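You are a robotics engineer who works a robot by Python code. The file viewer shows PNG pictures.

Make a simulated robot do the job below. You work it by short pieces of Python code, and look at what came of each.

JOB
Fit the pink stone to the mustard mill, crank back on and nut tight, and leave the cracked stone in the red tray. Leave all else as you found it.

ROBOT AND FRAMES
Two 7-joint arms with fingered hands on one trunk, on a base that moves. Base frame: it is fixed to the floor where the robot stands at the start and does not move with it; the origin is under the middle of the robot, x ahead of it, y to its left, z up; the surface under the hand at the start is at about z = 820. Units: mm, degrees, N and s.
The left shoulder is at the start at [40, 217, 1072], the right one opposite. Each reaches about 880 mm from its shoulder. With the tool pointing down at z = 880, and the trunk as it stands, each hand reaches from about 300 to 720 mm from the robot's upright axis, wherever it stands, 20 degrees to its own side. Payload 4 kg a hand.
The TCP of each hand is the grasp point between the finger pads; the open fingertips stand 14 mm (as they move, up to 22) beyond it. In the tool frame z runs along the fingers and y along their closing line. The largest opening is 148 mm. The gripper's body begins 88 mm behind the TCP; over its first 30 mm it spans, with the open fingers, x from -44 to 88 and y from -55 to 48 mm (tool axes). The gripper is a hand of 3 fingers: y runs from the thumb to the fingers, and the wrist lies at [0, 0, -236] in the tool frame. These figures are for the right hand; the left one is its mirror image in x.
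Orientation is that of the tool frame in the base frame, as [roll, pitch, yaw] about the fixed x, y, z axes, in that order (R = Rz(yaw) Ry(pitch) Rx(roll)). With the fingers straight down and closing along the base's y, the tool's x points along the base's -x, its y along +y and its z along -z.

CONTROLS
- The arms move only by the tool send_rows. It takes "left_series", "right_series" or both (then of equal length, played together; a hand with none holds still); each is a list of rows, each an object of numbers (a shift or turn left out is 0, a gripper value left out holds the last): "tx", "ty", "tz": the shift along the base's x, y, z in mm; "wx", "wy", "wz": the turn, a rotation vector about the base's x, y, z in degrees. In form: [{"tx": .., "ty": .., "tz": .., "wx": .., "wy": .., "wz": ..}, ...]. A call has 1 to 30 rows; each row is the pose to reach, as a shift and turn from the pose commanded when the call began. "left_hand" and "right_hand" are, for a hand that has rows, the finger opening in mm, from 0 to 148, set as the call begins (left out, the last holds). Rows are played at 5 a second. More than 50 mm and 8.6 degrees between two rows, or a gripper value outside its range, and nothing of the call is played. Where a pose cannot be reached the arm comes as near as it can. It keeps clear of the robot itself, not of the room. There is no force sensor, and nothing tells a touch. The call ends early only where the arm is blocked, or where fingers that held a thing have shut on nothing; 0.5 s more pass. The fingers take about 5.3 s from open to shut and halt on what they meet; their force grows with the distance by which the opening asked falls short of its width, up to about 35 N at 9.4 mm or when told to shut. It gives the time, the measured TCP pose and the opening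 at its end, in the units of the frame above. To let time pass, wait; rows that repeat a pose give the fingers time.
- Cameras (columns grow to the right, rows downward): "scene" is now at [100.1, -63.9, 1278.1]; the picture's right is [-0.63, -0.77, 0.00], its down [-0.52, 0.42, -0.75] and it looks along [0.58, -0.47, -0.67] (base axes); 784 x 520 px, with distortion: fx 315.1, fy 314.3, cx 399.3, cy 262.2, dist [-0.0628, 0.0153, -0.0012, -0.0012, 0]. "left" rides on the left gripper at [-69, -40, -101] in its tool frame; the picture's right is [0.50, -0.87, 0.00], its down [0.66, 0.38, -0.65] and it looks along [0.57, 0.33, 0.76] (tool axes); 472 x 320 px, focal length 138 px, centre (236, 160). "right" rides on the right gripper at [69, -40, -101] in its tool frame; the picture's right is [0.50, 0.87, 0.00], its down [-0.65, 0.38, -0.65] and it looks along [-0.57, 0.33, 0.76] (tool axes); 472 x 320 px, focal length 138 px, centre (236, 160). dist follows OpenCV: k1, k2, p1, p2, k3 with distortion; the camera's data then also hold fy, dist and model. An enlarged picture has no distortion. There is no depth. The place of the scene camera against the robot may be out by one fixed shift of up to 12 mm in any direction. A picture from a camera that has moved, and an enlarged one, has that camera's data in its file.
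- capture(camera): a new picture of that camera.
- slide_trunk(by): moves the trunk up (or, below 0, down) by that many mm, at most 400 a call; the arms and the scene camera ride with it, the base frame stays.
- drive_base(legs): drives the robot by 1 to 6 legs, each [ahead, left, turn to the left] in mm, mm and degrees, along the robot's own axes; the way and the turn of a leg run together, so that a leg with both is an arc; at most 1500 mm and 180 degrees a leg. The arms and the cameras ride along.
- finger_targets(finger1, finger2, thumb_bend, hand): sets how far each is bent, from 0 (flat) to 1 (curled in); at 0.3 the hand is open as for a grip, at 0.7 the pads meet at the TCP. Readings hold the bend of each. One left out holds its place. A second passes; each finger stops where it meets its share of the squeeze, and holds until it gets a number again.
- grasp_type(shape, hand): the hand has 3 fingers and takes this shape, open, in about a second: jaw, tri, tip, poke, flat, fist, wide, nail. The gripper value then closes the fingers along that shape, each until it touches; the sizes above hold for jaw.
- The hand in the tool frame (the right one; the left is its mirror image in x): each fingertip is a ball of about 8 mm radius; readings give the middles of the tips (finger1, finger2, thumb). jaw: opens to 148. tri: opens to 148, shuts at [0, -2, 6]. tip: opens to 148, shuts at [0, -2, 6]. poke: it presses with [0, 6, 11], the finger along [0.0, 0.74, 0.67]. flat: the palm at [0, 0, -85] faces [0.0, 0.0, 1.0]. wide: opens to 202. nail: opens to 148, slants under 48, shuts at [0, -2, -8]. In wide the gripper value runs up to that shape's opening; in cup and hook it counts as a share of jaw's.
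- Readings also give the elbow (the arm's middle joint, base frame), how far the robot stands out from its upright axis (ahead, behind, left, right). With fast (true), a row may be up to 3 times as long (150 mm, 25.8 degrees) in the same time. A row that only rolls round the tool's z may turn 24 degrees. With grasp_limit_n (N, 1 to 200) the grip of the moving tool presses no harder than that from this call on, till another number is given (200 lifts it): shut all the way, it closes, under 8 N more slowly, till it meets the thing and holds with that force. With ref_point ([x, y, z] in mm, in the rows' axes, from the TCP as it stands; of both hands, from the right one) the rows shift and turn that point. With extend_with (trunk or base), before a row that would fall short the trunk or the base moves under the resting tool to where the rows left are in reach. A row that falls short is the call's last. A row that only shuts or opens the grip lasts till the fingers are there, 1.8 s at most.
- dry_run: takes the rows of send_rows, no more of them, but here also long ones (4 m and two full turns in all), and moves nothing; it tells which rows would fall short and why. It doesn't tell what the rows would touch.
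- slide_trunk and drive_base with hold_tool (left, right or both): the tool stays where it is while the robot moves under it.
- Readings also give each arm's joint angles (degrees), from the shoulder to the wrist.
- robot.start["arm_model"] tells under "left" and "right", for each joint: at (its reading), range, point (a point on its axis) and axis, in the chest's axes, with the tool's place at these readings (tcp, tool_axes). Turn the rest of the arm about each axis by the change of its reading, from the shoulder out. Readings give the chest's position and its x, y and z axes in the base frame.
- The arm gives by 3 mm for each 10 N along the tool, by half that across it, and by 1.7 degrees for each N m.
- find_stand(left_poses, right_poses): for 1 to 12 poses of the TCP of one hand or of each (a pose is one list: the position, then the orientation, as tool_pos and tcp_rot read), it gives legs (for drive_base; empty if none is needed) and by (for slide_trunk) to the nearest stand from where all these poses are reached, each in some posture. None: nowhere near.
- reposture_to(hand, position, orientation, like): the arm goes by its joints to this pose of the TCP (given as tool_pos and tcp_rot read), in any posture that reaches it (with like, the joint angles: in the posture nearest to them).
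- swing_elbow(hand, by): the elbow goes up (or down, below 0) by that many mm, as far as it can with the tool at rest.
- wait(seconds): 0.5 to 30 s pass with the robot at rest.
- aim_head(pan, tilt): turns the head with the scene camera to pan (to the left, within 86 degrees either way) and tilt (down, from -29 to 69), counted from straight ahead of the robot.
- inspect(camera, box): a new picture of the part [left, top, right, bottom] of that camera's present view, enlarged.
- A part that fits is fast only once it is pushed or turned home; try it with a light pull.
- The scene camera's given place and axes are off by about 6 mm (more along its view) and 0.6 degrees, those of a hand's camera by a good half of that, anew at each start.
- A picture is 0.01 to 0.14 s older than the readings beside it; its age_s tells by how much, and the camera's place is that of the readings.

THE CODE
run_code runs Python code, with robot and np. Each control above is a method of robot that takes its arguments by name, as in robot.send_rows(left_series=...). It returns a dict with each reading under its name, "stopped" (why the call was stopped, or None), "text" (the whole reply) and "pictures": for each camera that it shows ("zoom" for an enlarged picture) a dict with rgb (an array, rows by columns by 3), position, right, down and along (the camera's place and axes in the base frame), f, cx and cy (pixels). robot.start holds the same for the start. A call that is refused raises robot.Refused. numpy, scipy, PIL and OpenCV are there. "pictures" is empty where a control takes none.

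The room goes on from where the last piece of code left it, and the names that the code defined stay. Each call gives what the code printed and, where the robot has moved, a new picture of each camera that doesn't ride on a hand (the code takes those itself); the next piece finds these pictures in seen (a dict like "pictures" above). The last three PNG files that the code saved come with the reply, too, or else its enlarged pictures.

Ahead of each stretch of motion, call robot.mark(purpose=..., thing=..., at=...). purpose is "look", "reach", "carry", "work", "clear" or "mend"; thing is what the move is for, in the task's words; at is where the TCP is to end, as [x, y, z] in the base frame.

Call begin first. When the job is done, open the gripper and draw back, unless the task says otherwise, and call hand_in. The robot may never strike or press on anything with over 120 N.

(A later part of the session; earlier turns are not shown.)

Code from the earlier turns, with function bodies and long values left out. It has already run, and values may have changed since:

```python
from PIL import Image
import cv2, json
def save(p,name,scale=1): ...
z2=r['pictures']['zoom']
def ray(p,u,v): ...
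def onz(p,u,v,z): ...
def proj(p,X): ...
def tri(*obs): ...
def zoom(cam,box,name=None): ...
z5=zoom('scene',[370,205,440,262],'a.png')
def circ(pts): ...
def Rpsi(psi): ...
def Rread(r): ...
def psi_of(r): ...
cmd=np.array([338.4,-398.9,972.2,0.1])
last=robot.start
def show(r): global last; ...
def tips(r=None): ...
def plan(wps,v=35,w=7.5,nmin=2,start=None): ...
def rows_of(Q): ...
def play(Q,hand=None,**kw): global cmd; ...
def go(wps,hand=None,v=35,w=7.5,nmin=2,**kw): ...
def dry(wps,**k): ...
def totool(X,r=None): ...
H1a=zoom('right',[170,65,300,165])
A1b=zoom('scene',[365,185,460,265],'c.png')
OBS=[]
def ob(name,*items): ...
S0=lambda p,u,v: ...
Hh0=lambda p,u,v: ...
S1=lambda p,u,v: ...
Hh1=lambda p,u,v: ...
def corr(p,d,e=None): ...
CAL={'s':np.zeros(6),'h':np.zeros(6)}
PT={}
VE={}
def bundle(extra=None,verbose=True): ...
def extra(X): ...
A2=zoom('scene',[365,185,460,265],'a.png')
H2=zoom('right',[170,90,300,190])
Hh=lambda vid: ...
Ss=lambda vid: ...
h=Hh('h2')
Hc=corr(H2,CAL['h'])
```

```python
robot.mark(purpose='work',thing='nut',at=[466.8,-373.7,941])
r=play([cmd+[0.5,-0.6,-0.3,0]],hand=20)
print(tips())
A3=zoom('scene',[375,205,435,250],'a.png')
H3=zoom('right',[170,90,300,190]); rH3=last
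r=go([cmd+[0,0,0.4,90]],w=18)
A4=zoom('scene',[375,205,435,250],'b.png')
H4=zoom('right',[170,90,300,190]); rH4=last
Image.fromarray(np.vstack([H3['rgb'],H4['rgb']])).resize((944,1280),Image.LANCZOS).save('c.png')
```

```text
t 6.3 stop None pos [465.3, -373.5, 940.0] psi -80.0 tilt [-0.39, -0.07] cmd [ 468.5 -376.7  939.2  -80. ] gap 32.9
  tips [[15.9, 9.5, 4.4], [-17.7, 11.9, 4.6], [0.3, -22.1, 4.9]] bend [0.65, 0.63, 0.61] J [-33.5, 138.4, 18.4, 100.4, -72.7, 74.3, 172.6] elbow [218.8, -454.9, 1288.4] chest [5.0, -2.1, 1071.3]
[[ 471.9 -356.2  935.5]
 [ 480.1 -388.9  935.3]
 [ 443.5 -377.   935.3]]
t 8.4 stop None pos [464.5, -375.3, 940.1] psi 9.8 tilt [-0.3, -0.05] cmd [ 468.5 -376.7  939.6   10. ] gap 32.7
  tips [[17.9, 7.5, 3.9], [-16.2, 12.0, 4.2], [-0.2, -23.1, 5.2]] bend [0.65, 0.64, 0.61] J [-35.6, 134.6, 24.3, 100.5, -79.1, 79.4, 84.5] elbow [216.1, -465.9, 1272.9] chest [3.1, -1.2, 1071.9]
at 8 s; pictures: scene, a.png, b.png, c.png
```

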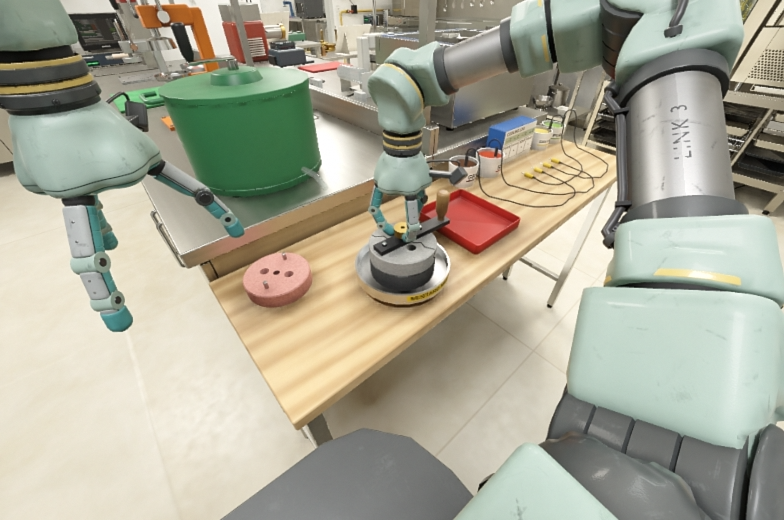

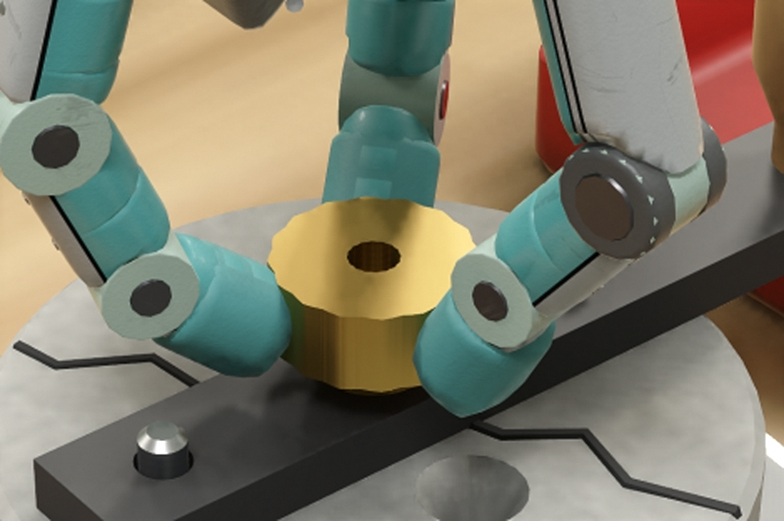

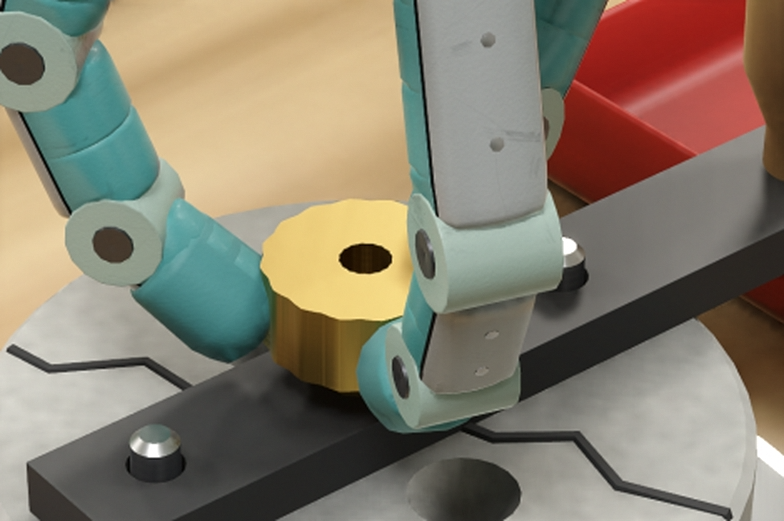

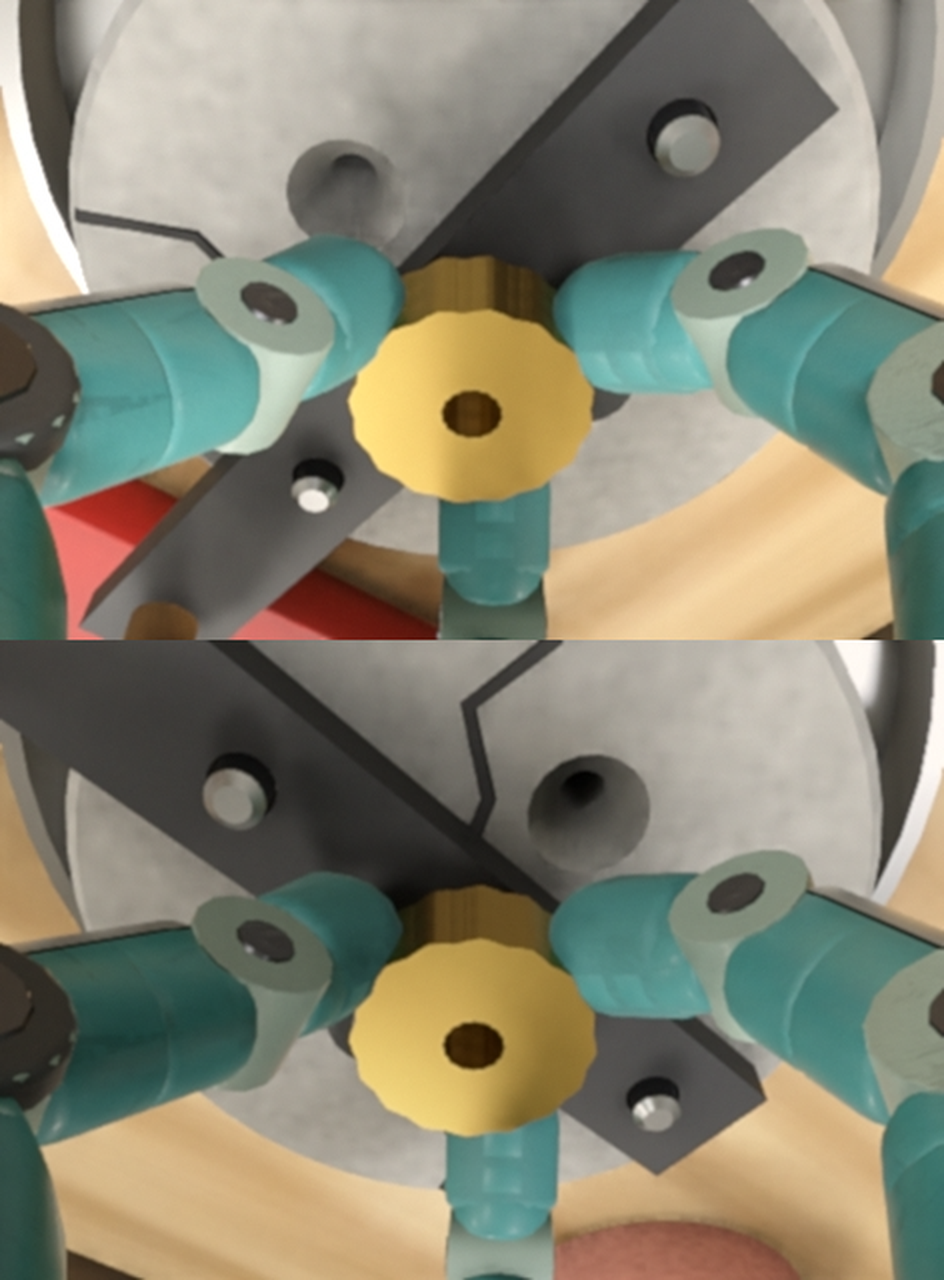

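```python
def gray(p): return cv2.cvtColor(p['rgb'],cv2.COLOR_RGB2GRAY).astype(np.float32)
def match(pa,pb,u,v,hw=25,hh=None,s=40,guess=(0,0)):
    hh=hh or hw
    a=gray(pa)[v-hh:v+hh+1,u-hw:u+hw+1]; G=gray(pb)
    x0=max(0,u-hw-s+guess[0]); y0=max(0,v-hh-s+guess[1]); b=G[y0:v+hh+s+1+guess[1],x0:u+hw+s+1+guess[0]]
    m=cv2.matchTemplate(b,a,cv2.TM_CCOEFF_NORMED); j,i=np.unravel_index(m.argmax(),m.shape)
    def sub(l,c,r): return 0.5*(l-r)/(l-2*c+r)
    dx=sub(*m[j,i-1:i+2]) if 0<i<m.shape[1]-1 else 0; dy=sub(*m[j-1:j+2,i]) if 0<j<m.shape[0]-1 else 0
    return np.round([x0+i+dx+hw-u,y0+j+dy+hh-v,m.max()],2).tolist()
for n,a in dict(hole=(373,257,32,22),c1=(45,465,22),kink=(600,455,35),end=(735,500,18),tray=(720,35,25)).items(): print(n,match(A3,A4,*a))
for p in (A3,A4): print({k:np.round(v,4).tolist() for k,v in p.items() if k!='rgb'}); print(proj(corr(p,CAL['s']),[PT['nut'],PT['nut']+[0,0,1],PT['k1'],PT['c1']]))
print(last['text'])
```

```text
hole [-8.05, 2.03, 0.93]
c1 [-7.04, 3.35, 1.0]
kink [-8.28, 3.16, 0.96]
end [-9.17, 2.0, 0.98]
tray [-10.72, 6.14, 1.0]
{'position': [101.1, -63.6, 1277.7], 'right': [-0.6325, -0.7746, 0.0016], 'down': [-0.5164, 0.4201, -0.7462], 'along': [0.5773, -0.4728, -0.6657], 'f': 3621.0, 'cx': 325.9, 'cy': 660.6, 'age_s': 0.029}
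[[372.9 255.5]
 [373.  250.5]
 [627.4 483.1]
 [ 33.5 458. ]]
{'position': [99.2, -63.9, 1278.5], 'right': [-0.6327, -0.7744, 0.0005], 'down': [-0.5151, 0.4204, -0.7469], 'along': [0.5782, -0.4728, -0.6649], 'f': 3621.0, 'cx': 325.9, 'cy': 660.6, 'age_s': 0.046}
[[365.5 258.8]
 [365.6 253.8]
 [619.7 485.5]
 [ 27.1 461.1]]
time: 8.4
left_tool_pos: [452.0, -27.2, 1069.6]
left_tcp_rot: [180.0, -0.1, -179.9]
left_finger_gap: 147.8
left_shape: jaw
left_bend: [0.3, 0.3, 0.3]
left_fingertips: [[-70.9, 41.5, 6.1], [70.8, 41.2, 5.7], [-0.2, -81.5, 6.0]]
left_joint angles: [118.8, 7.4, -88.1, 81.6, -105.1, 123.1, -55.7]
left_elbow: [358.4, 232.3, 1249.6]
right_tool_pos: [464.5, -375.3, 940.1]
right_tcp_rot: [180.0, -0.3, -170.2]
right_finger_gap: 32.7
right_shape: jaw
right_bend: [0.65, 0.64, 0.61]
right_fingertips: [[17.9, 7.5, 3.9], [-16.2, 12.0, 4.2], [-0.2, -23.1, 5.2]]
right_joint angles: [-35.6, 134.6, 24.3, 100.5, -79.1, 79.4, 84.5]
right_elbow: [216.1, -465.9, 1272.9]
right joints allow a turn about the tool's z of: [90.0, -250.0]
trunk travel left (down, up): [-242.0, 264.0]
robot x, y, heading: [0.8, -1.2, -0.1]
stands out: [546.0, 276.0, 292.0, 550.0]
chest position: [3.1, -1.2, 1071.9]
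chest axes: [[1.0, -0.0002, -0.0029], [0.0002, 1.0, 0.0018], [0.0029, -0.0018, 1.0]]
head pan, tilt: [-39.2, 41.5]
at 8 s; pictures: none, as the robot has not moved
```

```python
robot.mark(purpose='work',thing='nut',at=[466.8,-373.7,942])
r=go([cmd+[0.5,1.0,1.2,235]],w=22)
A5=zoom('scene',[375,205,435,250],'a.png')
H5=zoom('right',[170,90,300,190]); rH5=last; save(H5,'b.png',2)
for n,a in dict(hole=(373,257,32,22),c1=(45,465,22),kink=(600,455,35),end=(735,500,18),tray=(720,35,25)).items(): print(n,match(A3,A5,*a))
```

```text
t 11.5 stop None pos [467.8, -374.2, 941.5] psi -114.8 tilt [0.0, -0.0] cmd [ 469.  -375.7  940.8  245. ] gap 33.8
  tips [[14.2, 9.5, 3.7], [-20.6, 9.9, 4.6], [0.1, -21.3, 4.0]] bend [0.66, 0.62, 0.61] J [-38.7, 130.6, 32.0, 100.5, -86.3, 85.5, -149.8] elbow [216.1, -482.5, 1250.9] chest [6.0, -1.2, 1071.5]
hole [40.0, 40.0, 0.57]
c1 [0.11, 4.59, 0.99]
kink [-0.03, 4.14, 0.96]
end [-1.23, 2.0, 0.8]
tray [4.42, 0.19, 1.0]
at 11 s; pictures: scene, a.png, b.png
```

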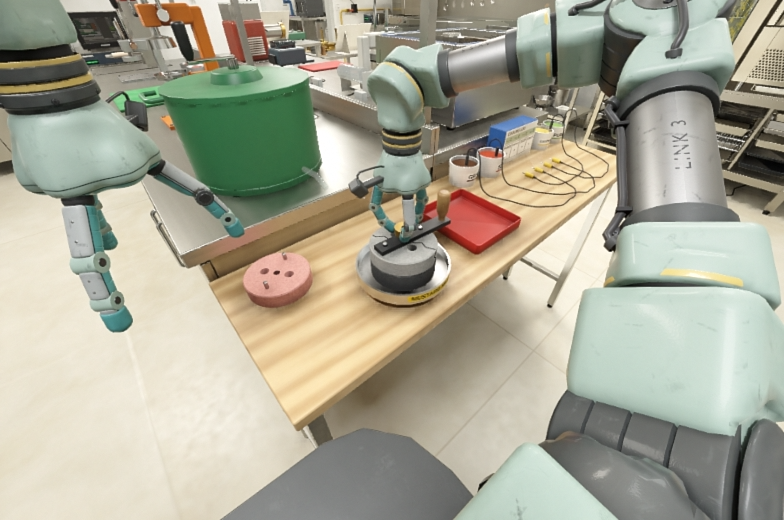

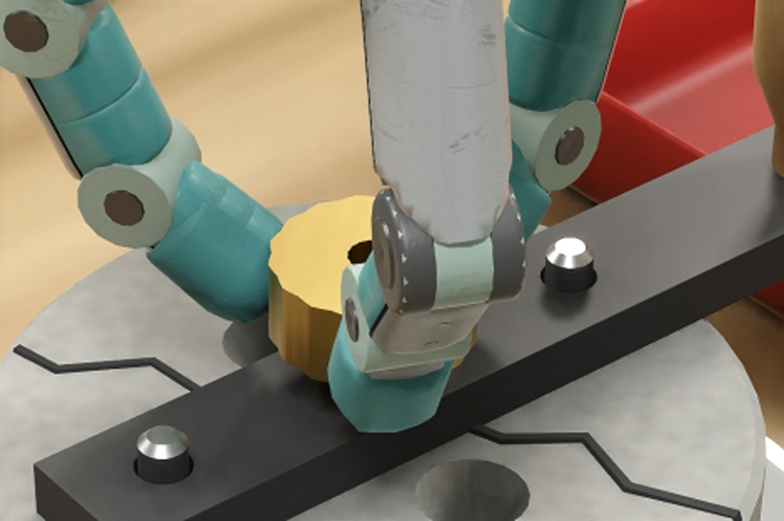

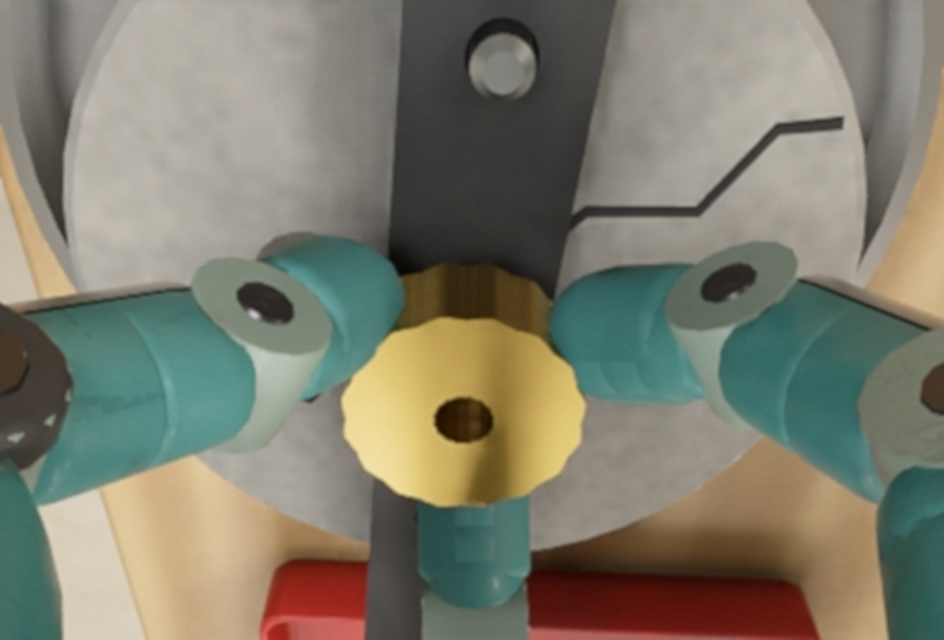

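```python
h=Hh('h4')
ob('pin2',h(H4,232,798-640)); ob('pin1',h(H4,659,1118-640)); ob('feed',h(H4,589,812-640)); ob('c1',h(H4,659,1175-640)); ob('c2',h(H4,766,1098-640)); ob('k2',h(H4,468,706-640))
h=Hh('h5')
ob('pin1',h(H5,504,71)); ob('k5',h(H5,699,211))
bundle(extra)
for n,H,uv in (('h4',H4,(474,405)),('h5',H5,(463,419))):
    print(n,[onz(corr(H,CAL['h'],VE[n]),uv[0]/2-.25,uv[1]/2-.25,PT['nut'][2]+dz) for dz in (0,1,2)])
robot.mark(purpose='work',thing='nut',at=[467,-373.5,942])
play([cmd],hand=44)
r=go([[469.2,-375.6,941.0,-68]],w=23)
A6=zoom('scene',[375,205,435,250],'a.png'); H6=zoom('right',[170,90,300,190]); rH6=last; save(H6,'b.png',2)
def nutrise(A):
    m={n:match(A3,A,*a) for n,a in dict(hole=(373,257,32,22,60),c1=(45,465,22),kink=(600,455,35)).items()}
    b=(np.array(m['c1'])+m['kink'])/2
    print(m,'rise %.2f side %.2f'%(-(m['hole'][1]-b[1])/5.0,(m['hole'][0]-b[0])/6.1))
nutrise(A6)
z2b=zoom('scene',[230,235,330,315]); print('pink',match(z2,z2b,373,242,60),proj(z2b,PT['pc'])-proj(z2,PT['pc']))
print('mill pred',proj(A6,PT['c1'])-proj(A3,PT['c1']))
```

```text
cost 27.90829663004756 n 87
{'s': [0.25, -2.93, 4.21, 0.24, 0.25, 0.18], 'h': [-0.94, 2.13, 4.51, 0.21, -0.22, -0.03]}
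c1 [ 480.8 -318.5  921.7] [0.4 0.5 2.3]
c2 [ 454.9 -317.8  921.6] [0.4 0.5 2.3]
feed [ 439.9 -375.2  911.5] [0.3 0.3 2.3]
k0 [ 409.4 -404.8  911.5] [0.4 0.3 2.3]
k1 [ 425.6 -395.9  911.5] [0.4 0.3 2.3]
k2 [ 439.6 -399.2  911.6] [0.3 0.3 2.3]
k5 [ 501.  -357.2  911.4] [0.5 0.4 2.3]
nut [ 466.3 -376.1  942.8] [0.4 0.4 2.3]
pc [ 606.6 -167.1  851.1] [1.4 1.3 2.7]
pf1 [ 587.2 -184.5  851.1] [1.3 1.2 2.7]
pf2 [ 625.8 -149.7  851.1] [1.6 1.4 2.7]
pin1 [ 467.4 -334.   927.6] [0.4 0.4 2.3]
pin2 [ 464.7 -418.2  927.5] [0.3 0.3 2.3]
ppA [ 578.1 -136.4  866.7] [1.5 1.4 2.7]
ppB [ 634.6 -198.6  866.7] [1.6 1.2 2.7]
h4 [array([ 466.6, -375.6,  942.8]), array([ 466. , -376.1,  943.8]), array([ 465.4, -376.6,  944.8])]
h5 [array([ 465.9, -377.3,  942.8]), array([ 465.8, -376.5,  943.8]), array([ 465.8, -375.7,  944.8])]
t 12.9 stop None pos [468.0, -372.8, 942.1] psi -115.0 tilt [-0.09, 0.04] cmd [ 469.  -375.7  940.8  245. ] gap 44.2
  tips [[23.9, 14.4, 4.9], [-25.6, 13.5, 4.4], [0.1, -28.1, 4.8]] bend [0.6, 0.59, 0.58] J [-38.7, 130.6, 32.0, 100.3, -86.1, 85.7, -150.0] elbow [216.1, -482.5, 1250.9] chest [3.1, -2.3, 1072.1]
t 16.6 stop None pos [466.8, -372.5, 942.5] psi -68.2 tilt [-0.07, 0.19] cmd [ 469.2 -375.6  941.   -68. ] gap 44.7
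  tips [[24.9, 15.3, 5.9], [-25.8, 14.9, 4.8], [-0.2, -29.7, 5.8]] bend [0.59, 0.58, 0.58] J [-33.5, 138.1, 19.0, 100.3, -72.9, 74.6, 160.9] elbow [218.5, -453.1, 1286.4] chest [3.1, -2.2, 1071.9]
{'hole': [-0.92, -2.34, 0.94], 'c1': [-0.8, 3.02, 1.0], 'kink': [-1.28, 3.16, 0.99]} rise 1.09 side 0.02
pink [1.11, 0.6, 0.99] [[1.2 0.3]]
mill pred [[-0.5  3.1]]
at 17 s; pictures: scene, a.png, b.png
```

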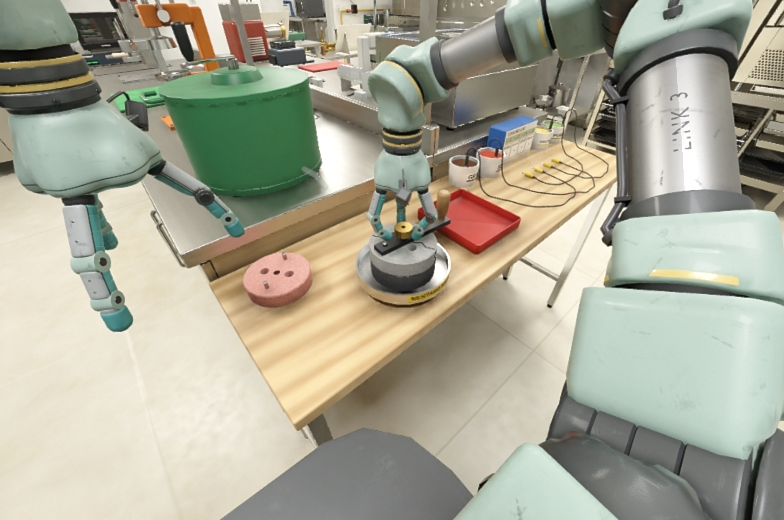

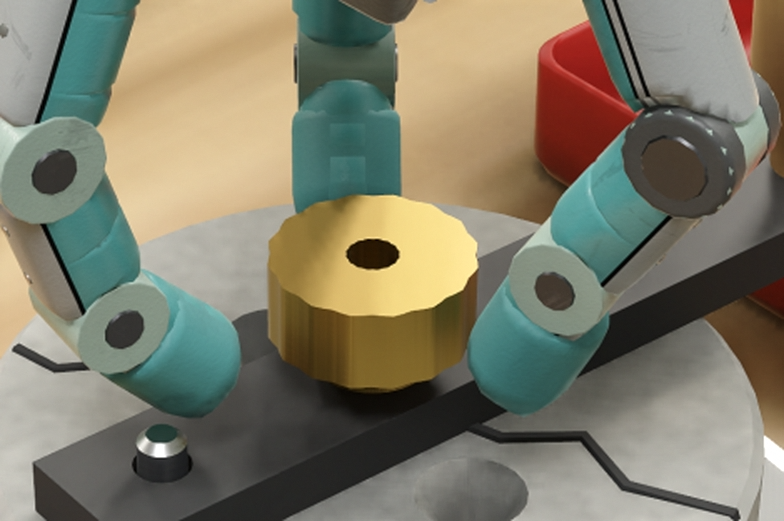

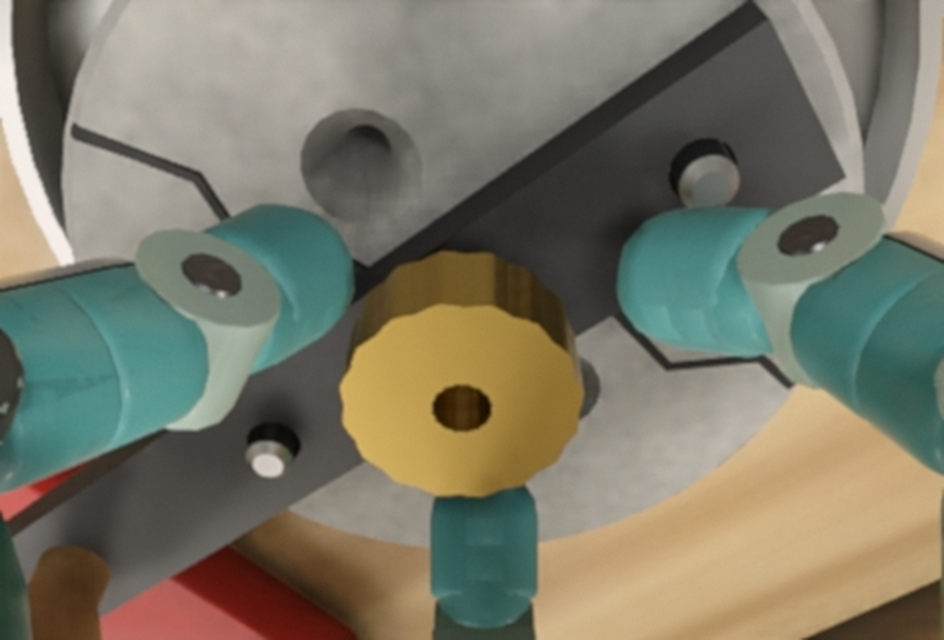

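```python
NX,NY=468.0,-378.8
robot.mark(purpose='work',thing='nut',at=[466,-376,945])
play([[NX,NY,941.0,-68]],hand=20,grasp_limit_n=18)
H7=zoom('right',[170,90,300,190]); rH7=last
r=go([[NX,NY,943.8,260]],w=23)
A8=zoom('scene',[375,205,435,250],'a.png'); H8=zoom('right',[170,90,300,190]); rH8=last
Image.fromarray(np.vstack([H7['rgb'],H8['rgb']])).resize((944,1280),Image.LANCZOS).save('c.png')
nutrise(A8)
```

```text
t 17.4 stop None pos [465.7, -375.8, 941.1] psi -68.2 tilt [-0.2, 0.24] cmd [ 468.  -378.8  941.   -68. ] gap 33.5
  tips [[18.6, 9.8, 4.6], [-18.3, 11.6, 4.9], [0.1, -22.8, 4.7]] bend [0.63, 0.63, 0.61] J [-33.5, 137.8, 18.7, 100.3, -73.0, 74.6, 160.5] elbow [220.2, -453.3, 1290.7] chest [3.4, -2.0, 1071.8]
t 21.5 stop None pos [465.0, -376.3, 941.7] psi -100.1 tilt [0.08, -0.12] cmd [ 468.  -378.8  943.8  260. ] gap 33.5
  tips [[17.6, 9.1, 5.3], [-18.8, 10.1, 4.7], [0.1, -22.8, 4.7]] bend [0.64, 0.63, 0.61] J [-38.6, 129.9, 32.7, 100.6, -87.2, 86.7, -164.8] elbow [214.7, -488.1, 1247.9] chest [5.3, -3.7, 1071.3]
{'hole': [0.14, -11.36, 0.92], 'c1': [-0.84, 0.5, 0.99], 'kink': [-0.35, 0.37, 0.97]} rise 2.36 side 0.12
at 21 s; pictures: scene, a.png, c.png
```

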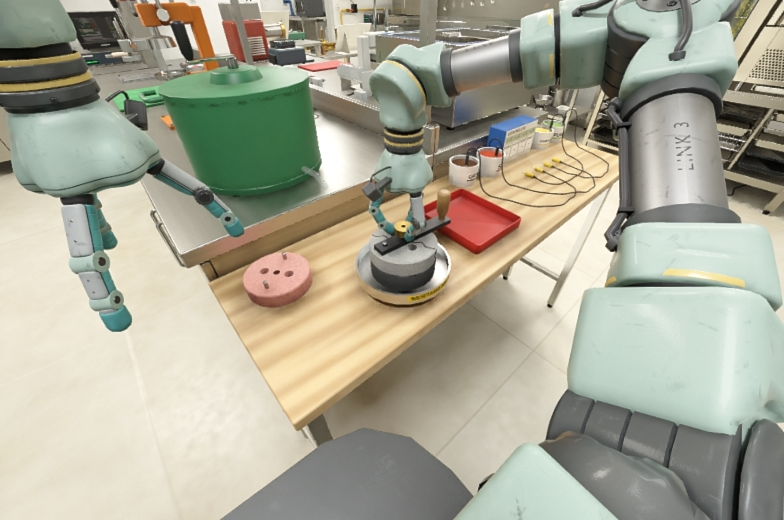

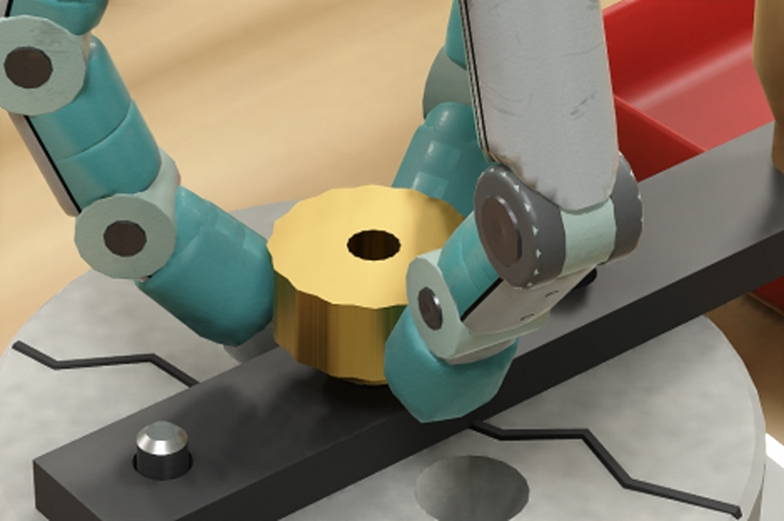

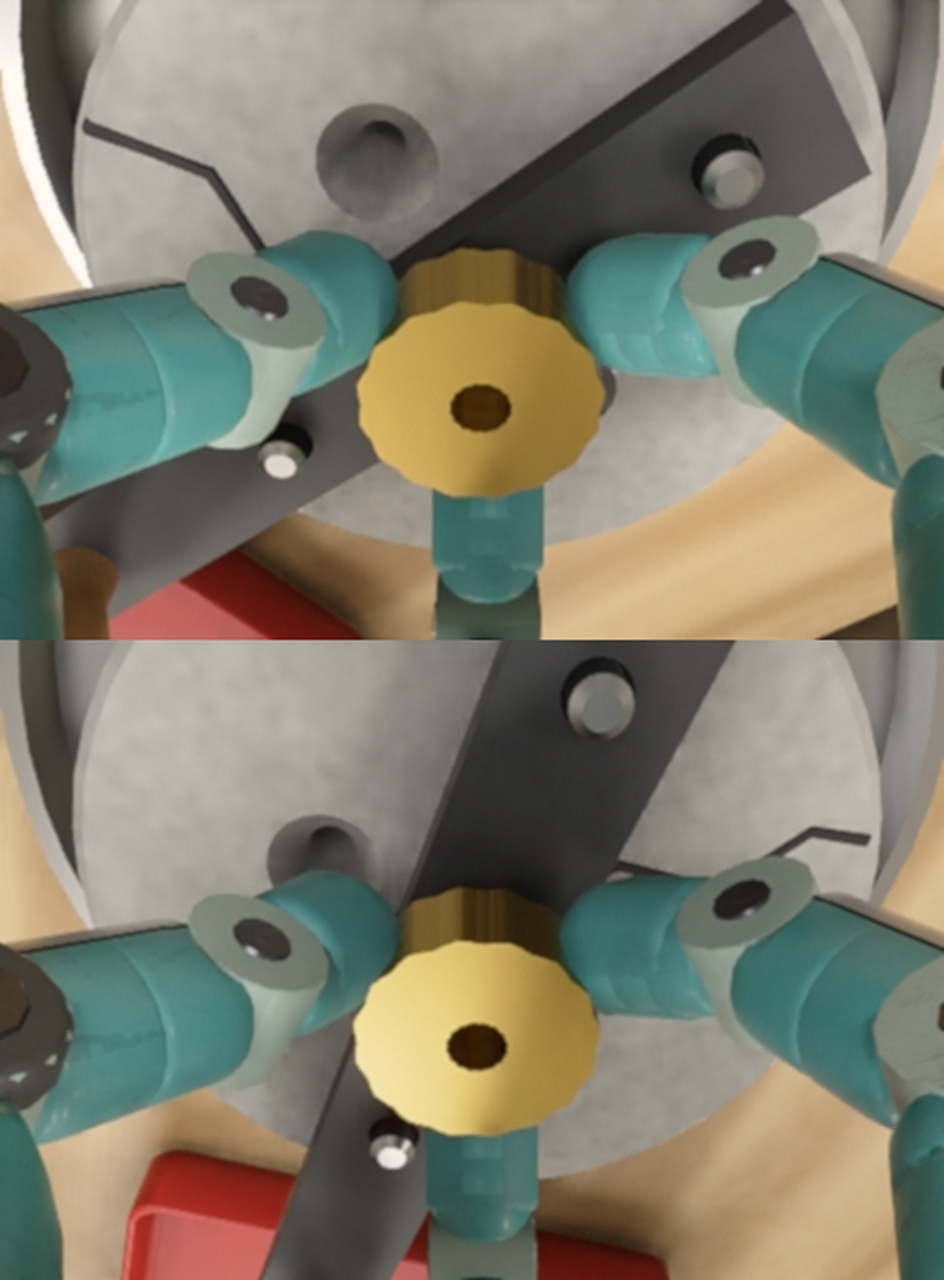

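```python
turned=653; STK=[]
def unscrew():
    global turned
    z=939.7+turned/360*1.25
    robot.mark(purpose='work',thing='nut',at=[466,-376,z+3])
    play([cmd+[0,0,-1.5,0]],hand=43)
    go([[NX,NY,z,-68]],w=23)
    Aa=zoom('scene',[375,205,435,250]); nutrise(Aa)
    play([cmd],hand=20,grasp_limit_n=18)
    Ha=zoom('right',[170,90,300,190])
    go([[NX,NY,z+3.6,260]],w=23); turned+=328
    A=zoom('scene',[375,205,435,250],'a.png'); Hb=zoom('right',[170,90,300,190])
    Image.fromarray(np.vstack([Ha['rgb'],Hb['rgb']])).resize((944,1280),Image.LANCZOS).save('c.png')
    print('expected rise',turned/360*1.25); nutrise(A); STK.append((Aa,Ha,A,Hb,last))
unscrew()
```

```text
t 22.4 stop None pos [465.5, -376.7, 943.9] psi -100.1 tilt [0.0, -0.0] cmd [ 468.  -378.8  942.3  260. ] gap 40.4
  tips [[22.3, 12.3, 4.7], [-22.8, 12.5, 5.0], [0.3, -26.5, 5.8]] bend [0.61, 0.61, 0.59] J [-38.5, 129.8, 32.6, 100.3, -87.1, 86.9, -165.3] elbow [209.2, -488.5, 1246.5] chest [3.8, -2.2, 1070.5]
t 26.4 stop None pos [466.6, -376.9, 941.7] psi -68.0 tilt [-0.07, 0.19] cmd [ 468.  -378.8  942.   -68. ] gap 41.9
  tips [[26.1, 14.0, 6.4], [-26.1, 15.4, 6.2], [0.3, -29.4, 6.6]] bend [0.58, 0.58, 0.59] J [-33.4, 137.3, 19.2, 100.2, -73.7, 75.2, 160.4] elbow [213.1, -457.0, 1288.1] chest [3.8, -2.1, 1071.0]
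{'hole': [-1.01, -8.66, 0.95], 'c1': [-0.94, 2.69, 1.0], 'kink': [-1.91, 2.07, 0.99]} rise 2.21 side 0.07
t 27.6 stop None pos [465.0, -377.3, 942.3] psi -67.9 tilt [-0.21, 0.24] cmd [ 468.  -378.8  942.   -68. ] gap 28.1
  tips [[19.5, 11.1, 5.9], [-17.6, 11.3, 3.9], [0.7, -22.2, 6.1]] bend [0.63, 0.63, 0.62] J [-33.4, 137.3, 19.2, 100.2, -73.7, 75.2, 160.3] elbow [213.1, -457.0, 1288.1] chest [3.6, -2.1, 1071.0]
t 31.5 stop None pos [464.7, -377.6, 943.6] psi -99.9 tilt [-0.1, 0.02] cmd [ 468.  -378.8  945.6  260. ] gap 27.5
  tips [[19.5, 11.1, 5.9], [-18.0, 9.3, 6.3], [0.7, -22.2, 6.1]] bend [0.63, 0.63, 0.62] J [-38.5, 130.0, 32.4, 100.4, -86.9, 86.7, -165.4] elbow [214.7, -488.8, 1250.2] chest [3.3, -1.1, 1072.4]
expected rise 3.40625
{'hole': [-1.91, -13.28, 0.92], 'c1': [-2.21, 4.19, 1.0], 'kink': [-2.32, 4.2, 0.98]} rise 3.50 side 0.06
at 32 s; pictures: scene, a.png, c.png
```

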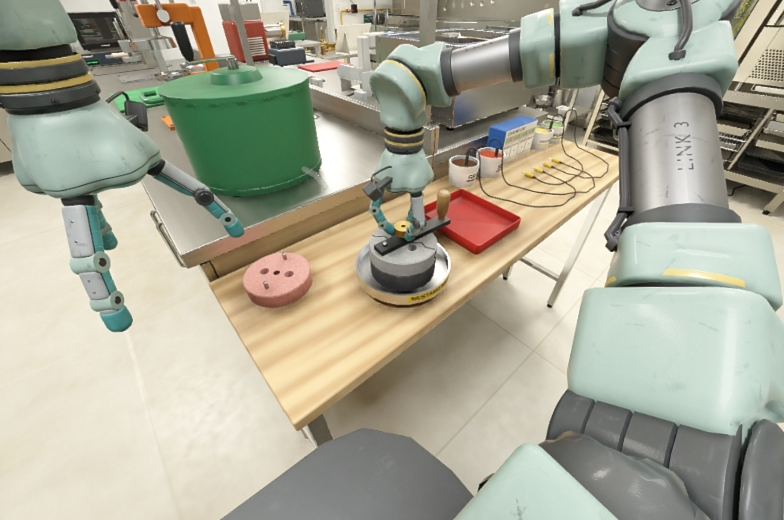

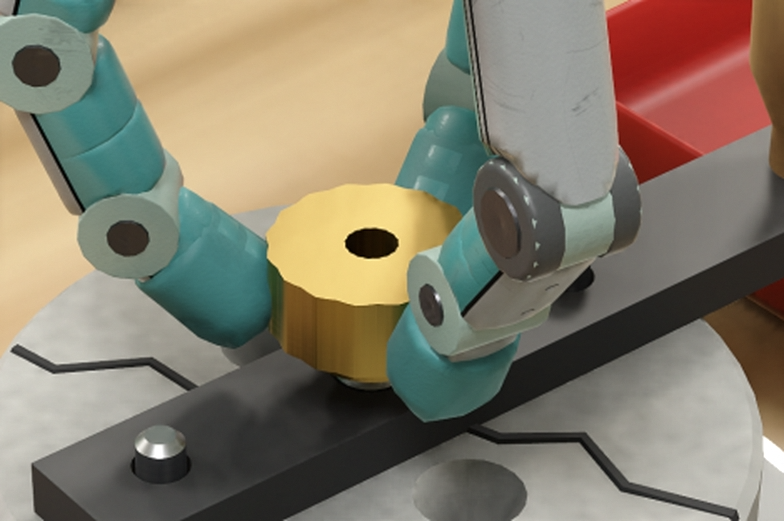

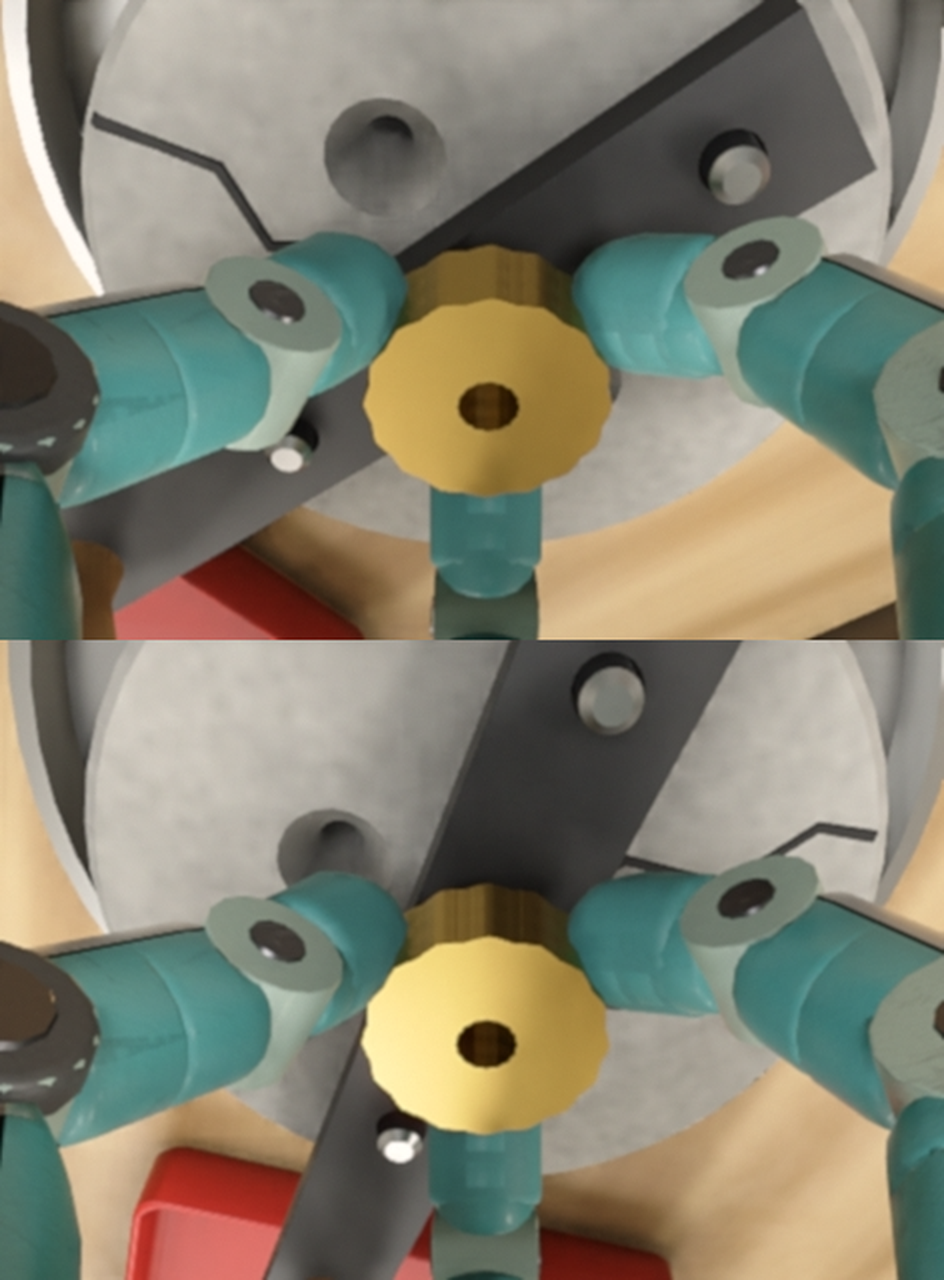

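```python
NX,NY=468.4,-378.2
unscrew()
```

```text
t 32.4 stop None pos [466.2, -375.9, 945.2] psi -99.9 tilt [0.2, -0.03] cmd [ 468.  -378.8  944.1  260. ] gap 40.6
  tips [[23.9, 14.8, 5.7], [-23.9, 14.2, 6.3], [-0.2, -29.1, 5.9]] bend [0.59, 0.59, 0.59] J [-38.4, 130.0, 32.4, 100.4, -87.0, 86.6, -165.3] elbow [214.4, -484.7, 1249.7] chest [3.3, -0.7, 1072.5]
t 36.4 stop None pos [466.4, -375.8, 945.5] psi -68.1 tilt [-0.02, 0.32] cmd [ 468.4 -378.2  943.1  -68. ] gap 43.1
  tips [[25.7, 14.0, 5.0], [-25.9, 15.1, 6.0], [0.3, -30.4, 6.3]] bend [0.59, 0.58, 0.58] J [-33.7, 136.7, 20.6, 99.9, -74.9, 76.7, 160.6] elbow [213.0, -458.8, 1284.5] chest [3.2, -0.8, 1072.4]
{'hole': [-1.85, -13.76, 0.94], 'c1': [-1.84, 3.57, 1.0], 'kink': [-2.6, 2.8, 0.99]} rise 3.39 side 0.06
t 37.6 stop None pos [465.7, -376.1, 943.4] psi -68.1 tilt [-0.11, 0.28] cmd [ 468.4 -378.2  943.1  -68. ] gap 29.4
  tips [[17.7, 10.6, 5.2], [-18.8, 9.6, 4.9], [-0.7, -21.9, 5.4]] bend [0.63, 0.63, 0.62] J [-33.8, 136.7, 20.5, 100.1, -75.0, 76.6, 160.6] elbow [216.8, -459.5, 1282.4] chest [3.1, -0.8, 1072.3]
t 41.5 stop None pos [466.1, -376.9, 946.1] psi -100.0 tilt [-0.31, -0.05] cmd [ 468.4 -378.2  946.7  260. ] gap 28.2
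  tips [[18.3, 10.9, 5.0], [-19.5, 10.3, 5.8], [-0.7, -21.9, 5.4]] bend [0.63, 0.63, 0.62] J [-38.4, 130.1, 32.6, 100.1, -86.9, 87.5, -165.8] elbow [216.5, -483.2, 1251.1] chest [5.1, -2.3, 1072.1]
expected rise 4.545138888888889
{'hole': [-0.38, -21.9, 0.92], 'c1': [-1.37, 1.81, 0.99], 'kink': [-0.37, 2.15, 0.99]} rise 4.78 side 0.08
at 41 s; pictures: scene, a.png, c.png
```

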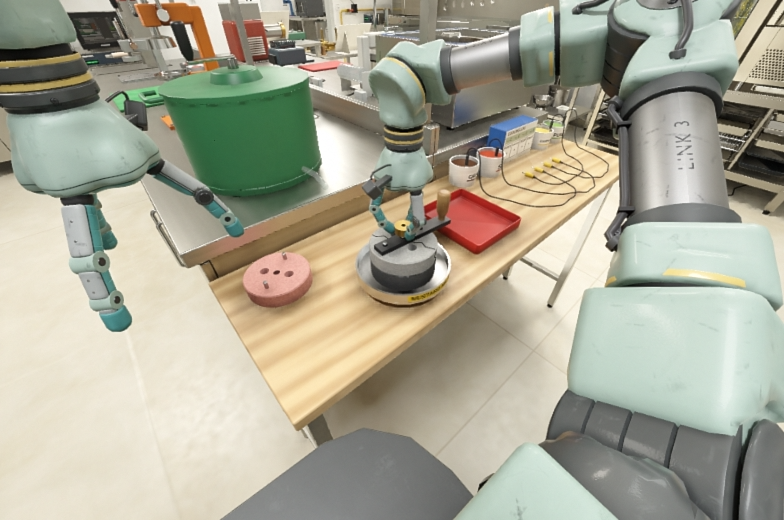

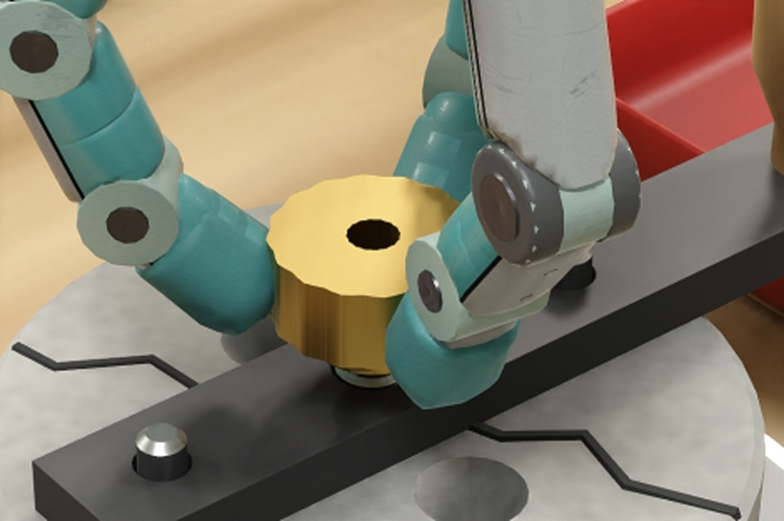

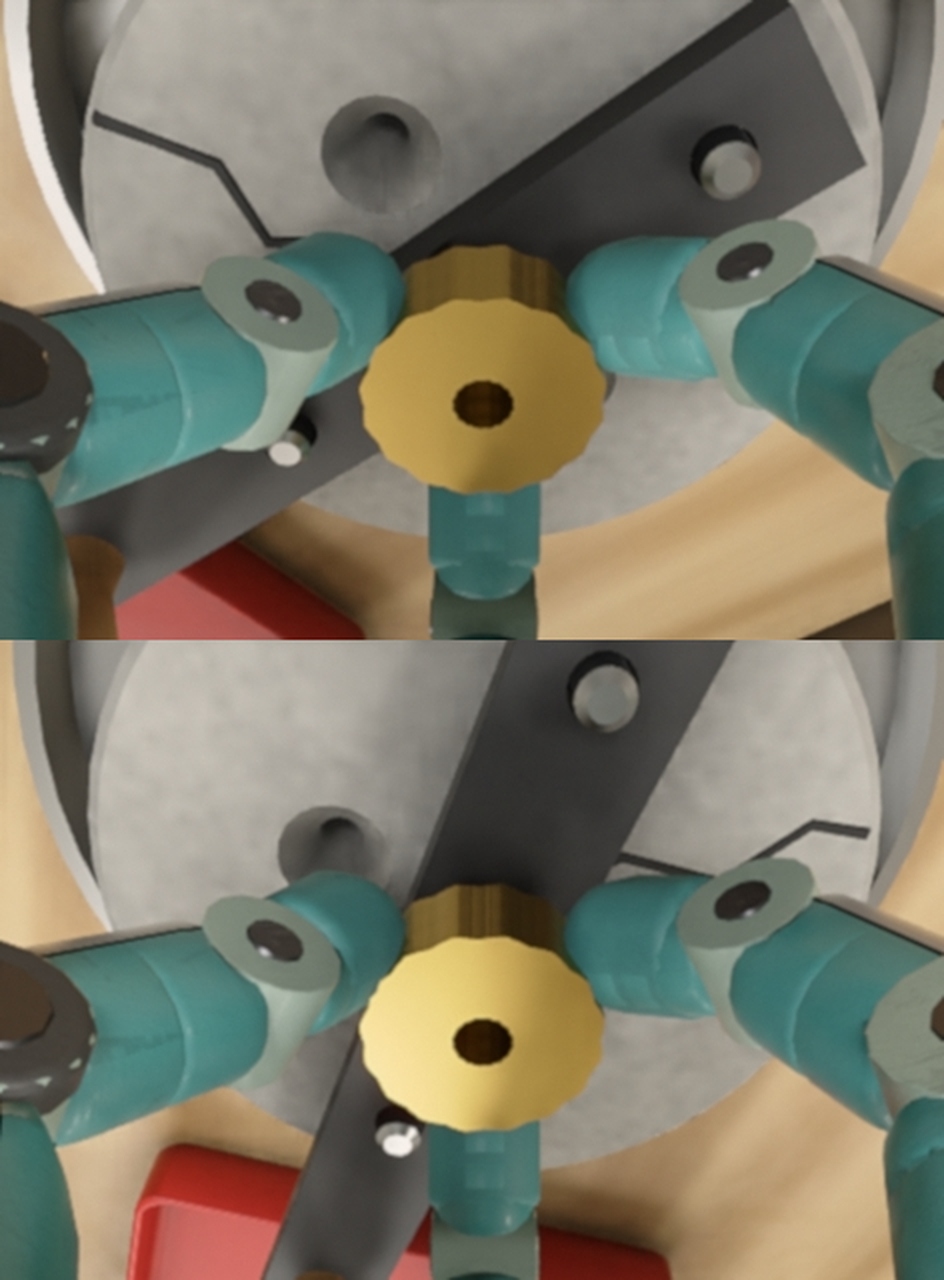

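```python
unscrew()
```

```text
t 42.2 stop None pos [467.7, -376.2, 947.4] psi -100.0 tilt [-0.21, -0.06] cmd [ 468.4 -378.2  945.2  260. ] gap 33.4
  tips [[20.7, 12.2, 6.2], [-22.8, 11.9, 6.0], [0.4, -26.2, 5.3]] bend [0.62, 0.61, 0.61] J [-38.4, 130.3, 32.8, 99.8, -86.7, 87.5, -165.8] elbow [216.5, -483.2, 1251.1] chest [4.7, -2.9, 1071.6]
t 46.1 stop None pos [465.5, -376.2, 946.1] psi -68.2 tilt [-0.07, 0.19] cmd [ 468.4 -378.2  944.2  -68. ] gap 41.6
  tips [[25.2, 14.1, 5.5], [-26.4, 14.8, 5.6], [0.7, -29.4, 6.4]] bend [0.59, 0.58, 0.59] J [-33.5, 136.8, 20.5, 100.2, -74.9, 76.6, 160.9] elbow [213.3, -459.0, 1283.7] chest [5.0, -1.8, 1071.2]
{'hole': [-0.62, -17.7, 0.95], 'c1': [-0.41, 5.32, 0.99], 'kink': [-1.54, 4.69, 0.99]} rise 4.54 side 0.06
t 47.4 stop None pos [465.9, -376.7, 945.2] psi -68.2 tilt [-0.17, 0.15] cmd [ 468.4 -378.2  944.2  -68. ] gap 30.1
  tips [[18.2, 11.4, 4.4], [-19.6, 10.7, 5.0], [-0.3, -21.9, 5.5]] bend [0.63, 0.63, 0.62] J [-33.7, 136.8, 20.5, 100.2, -75.0, 76.6, 160.8] elbow [216.4, -459.8, 1286.1] chest [4.9, -1.9, 1071.2]
t 51.3 stop None pos [465.6, -375.1, 949.1] psi -99.9 tilt [0.03, 0.2] cmd [ 468.4 -378.2  947.8  260. ] gap 29.9
  tips [[17.2, 10.4, 5.4], [-19.8, 10.8, 5.3], [0.4, -22.8, 5.7]] bend [0.64, 0.63, 0.62] J [-38.0, 130.2, 32.6, 100.0, -86.6, 87.4, -165.9] elbow [213.1, -481.8, 1254.7] chest [4.8, -2.0, 1070.9]
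expected rise 5.684027777777779
{'hole': [-2.36, -42.76, 0.9], 'c1': [-1.56, 1.08, 0.99], 'kink': [-1.58, 0.66, 0.98]} rise 8.73 side -0.13
at 51 s; pictures: scene, a.png, c.png
```

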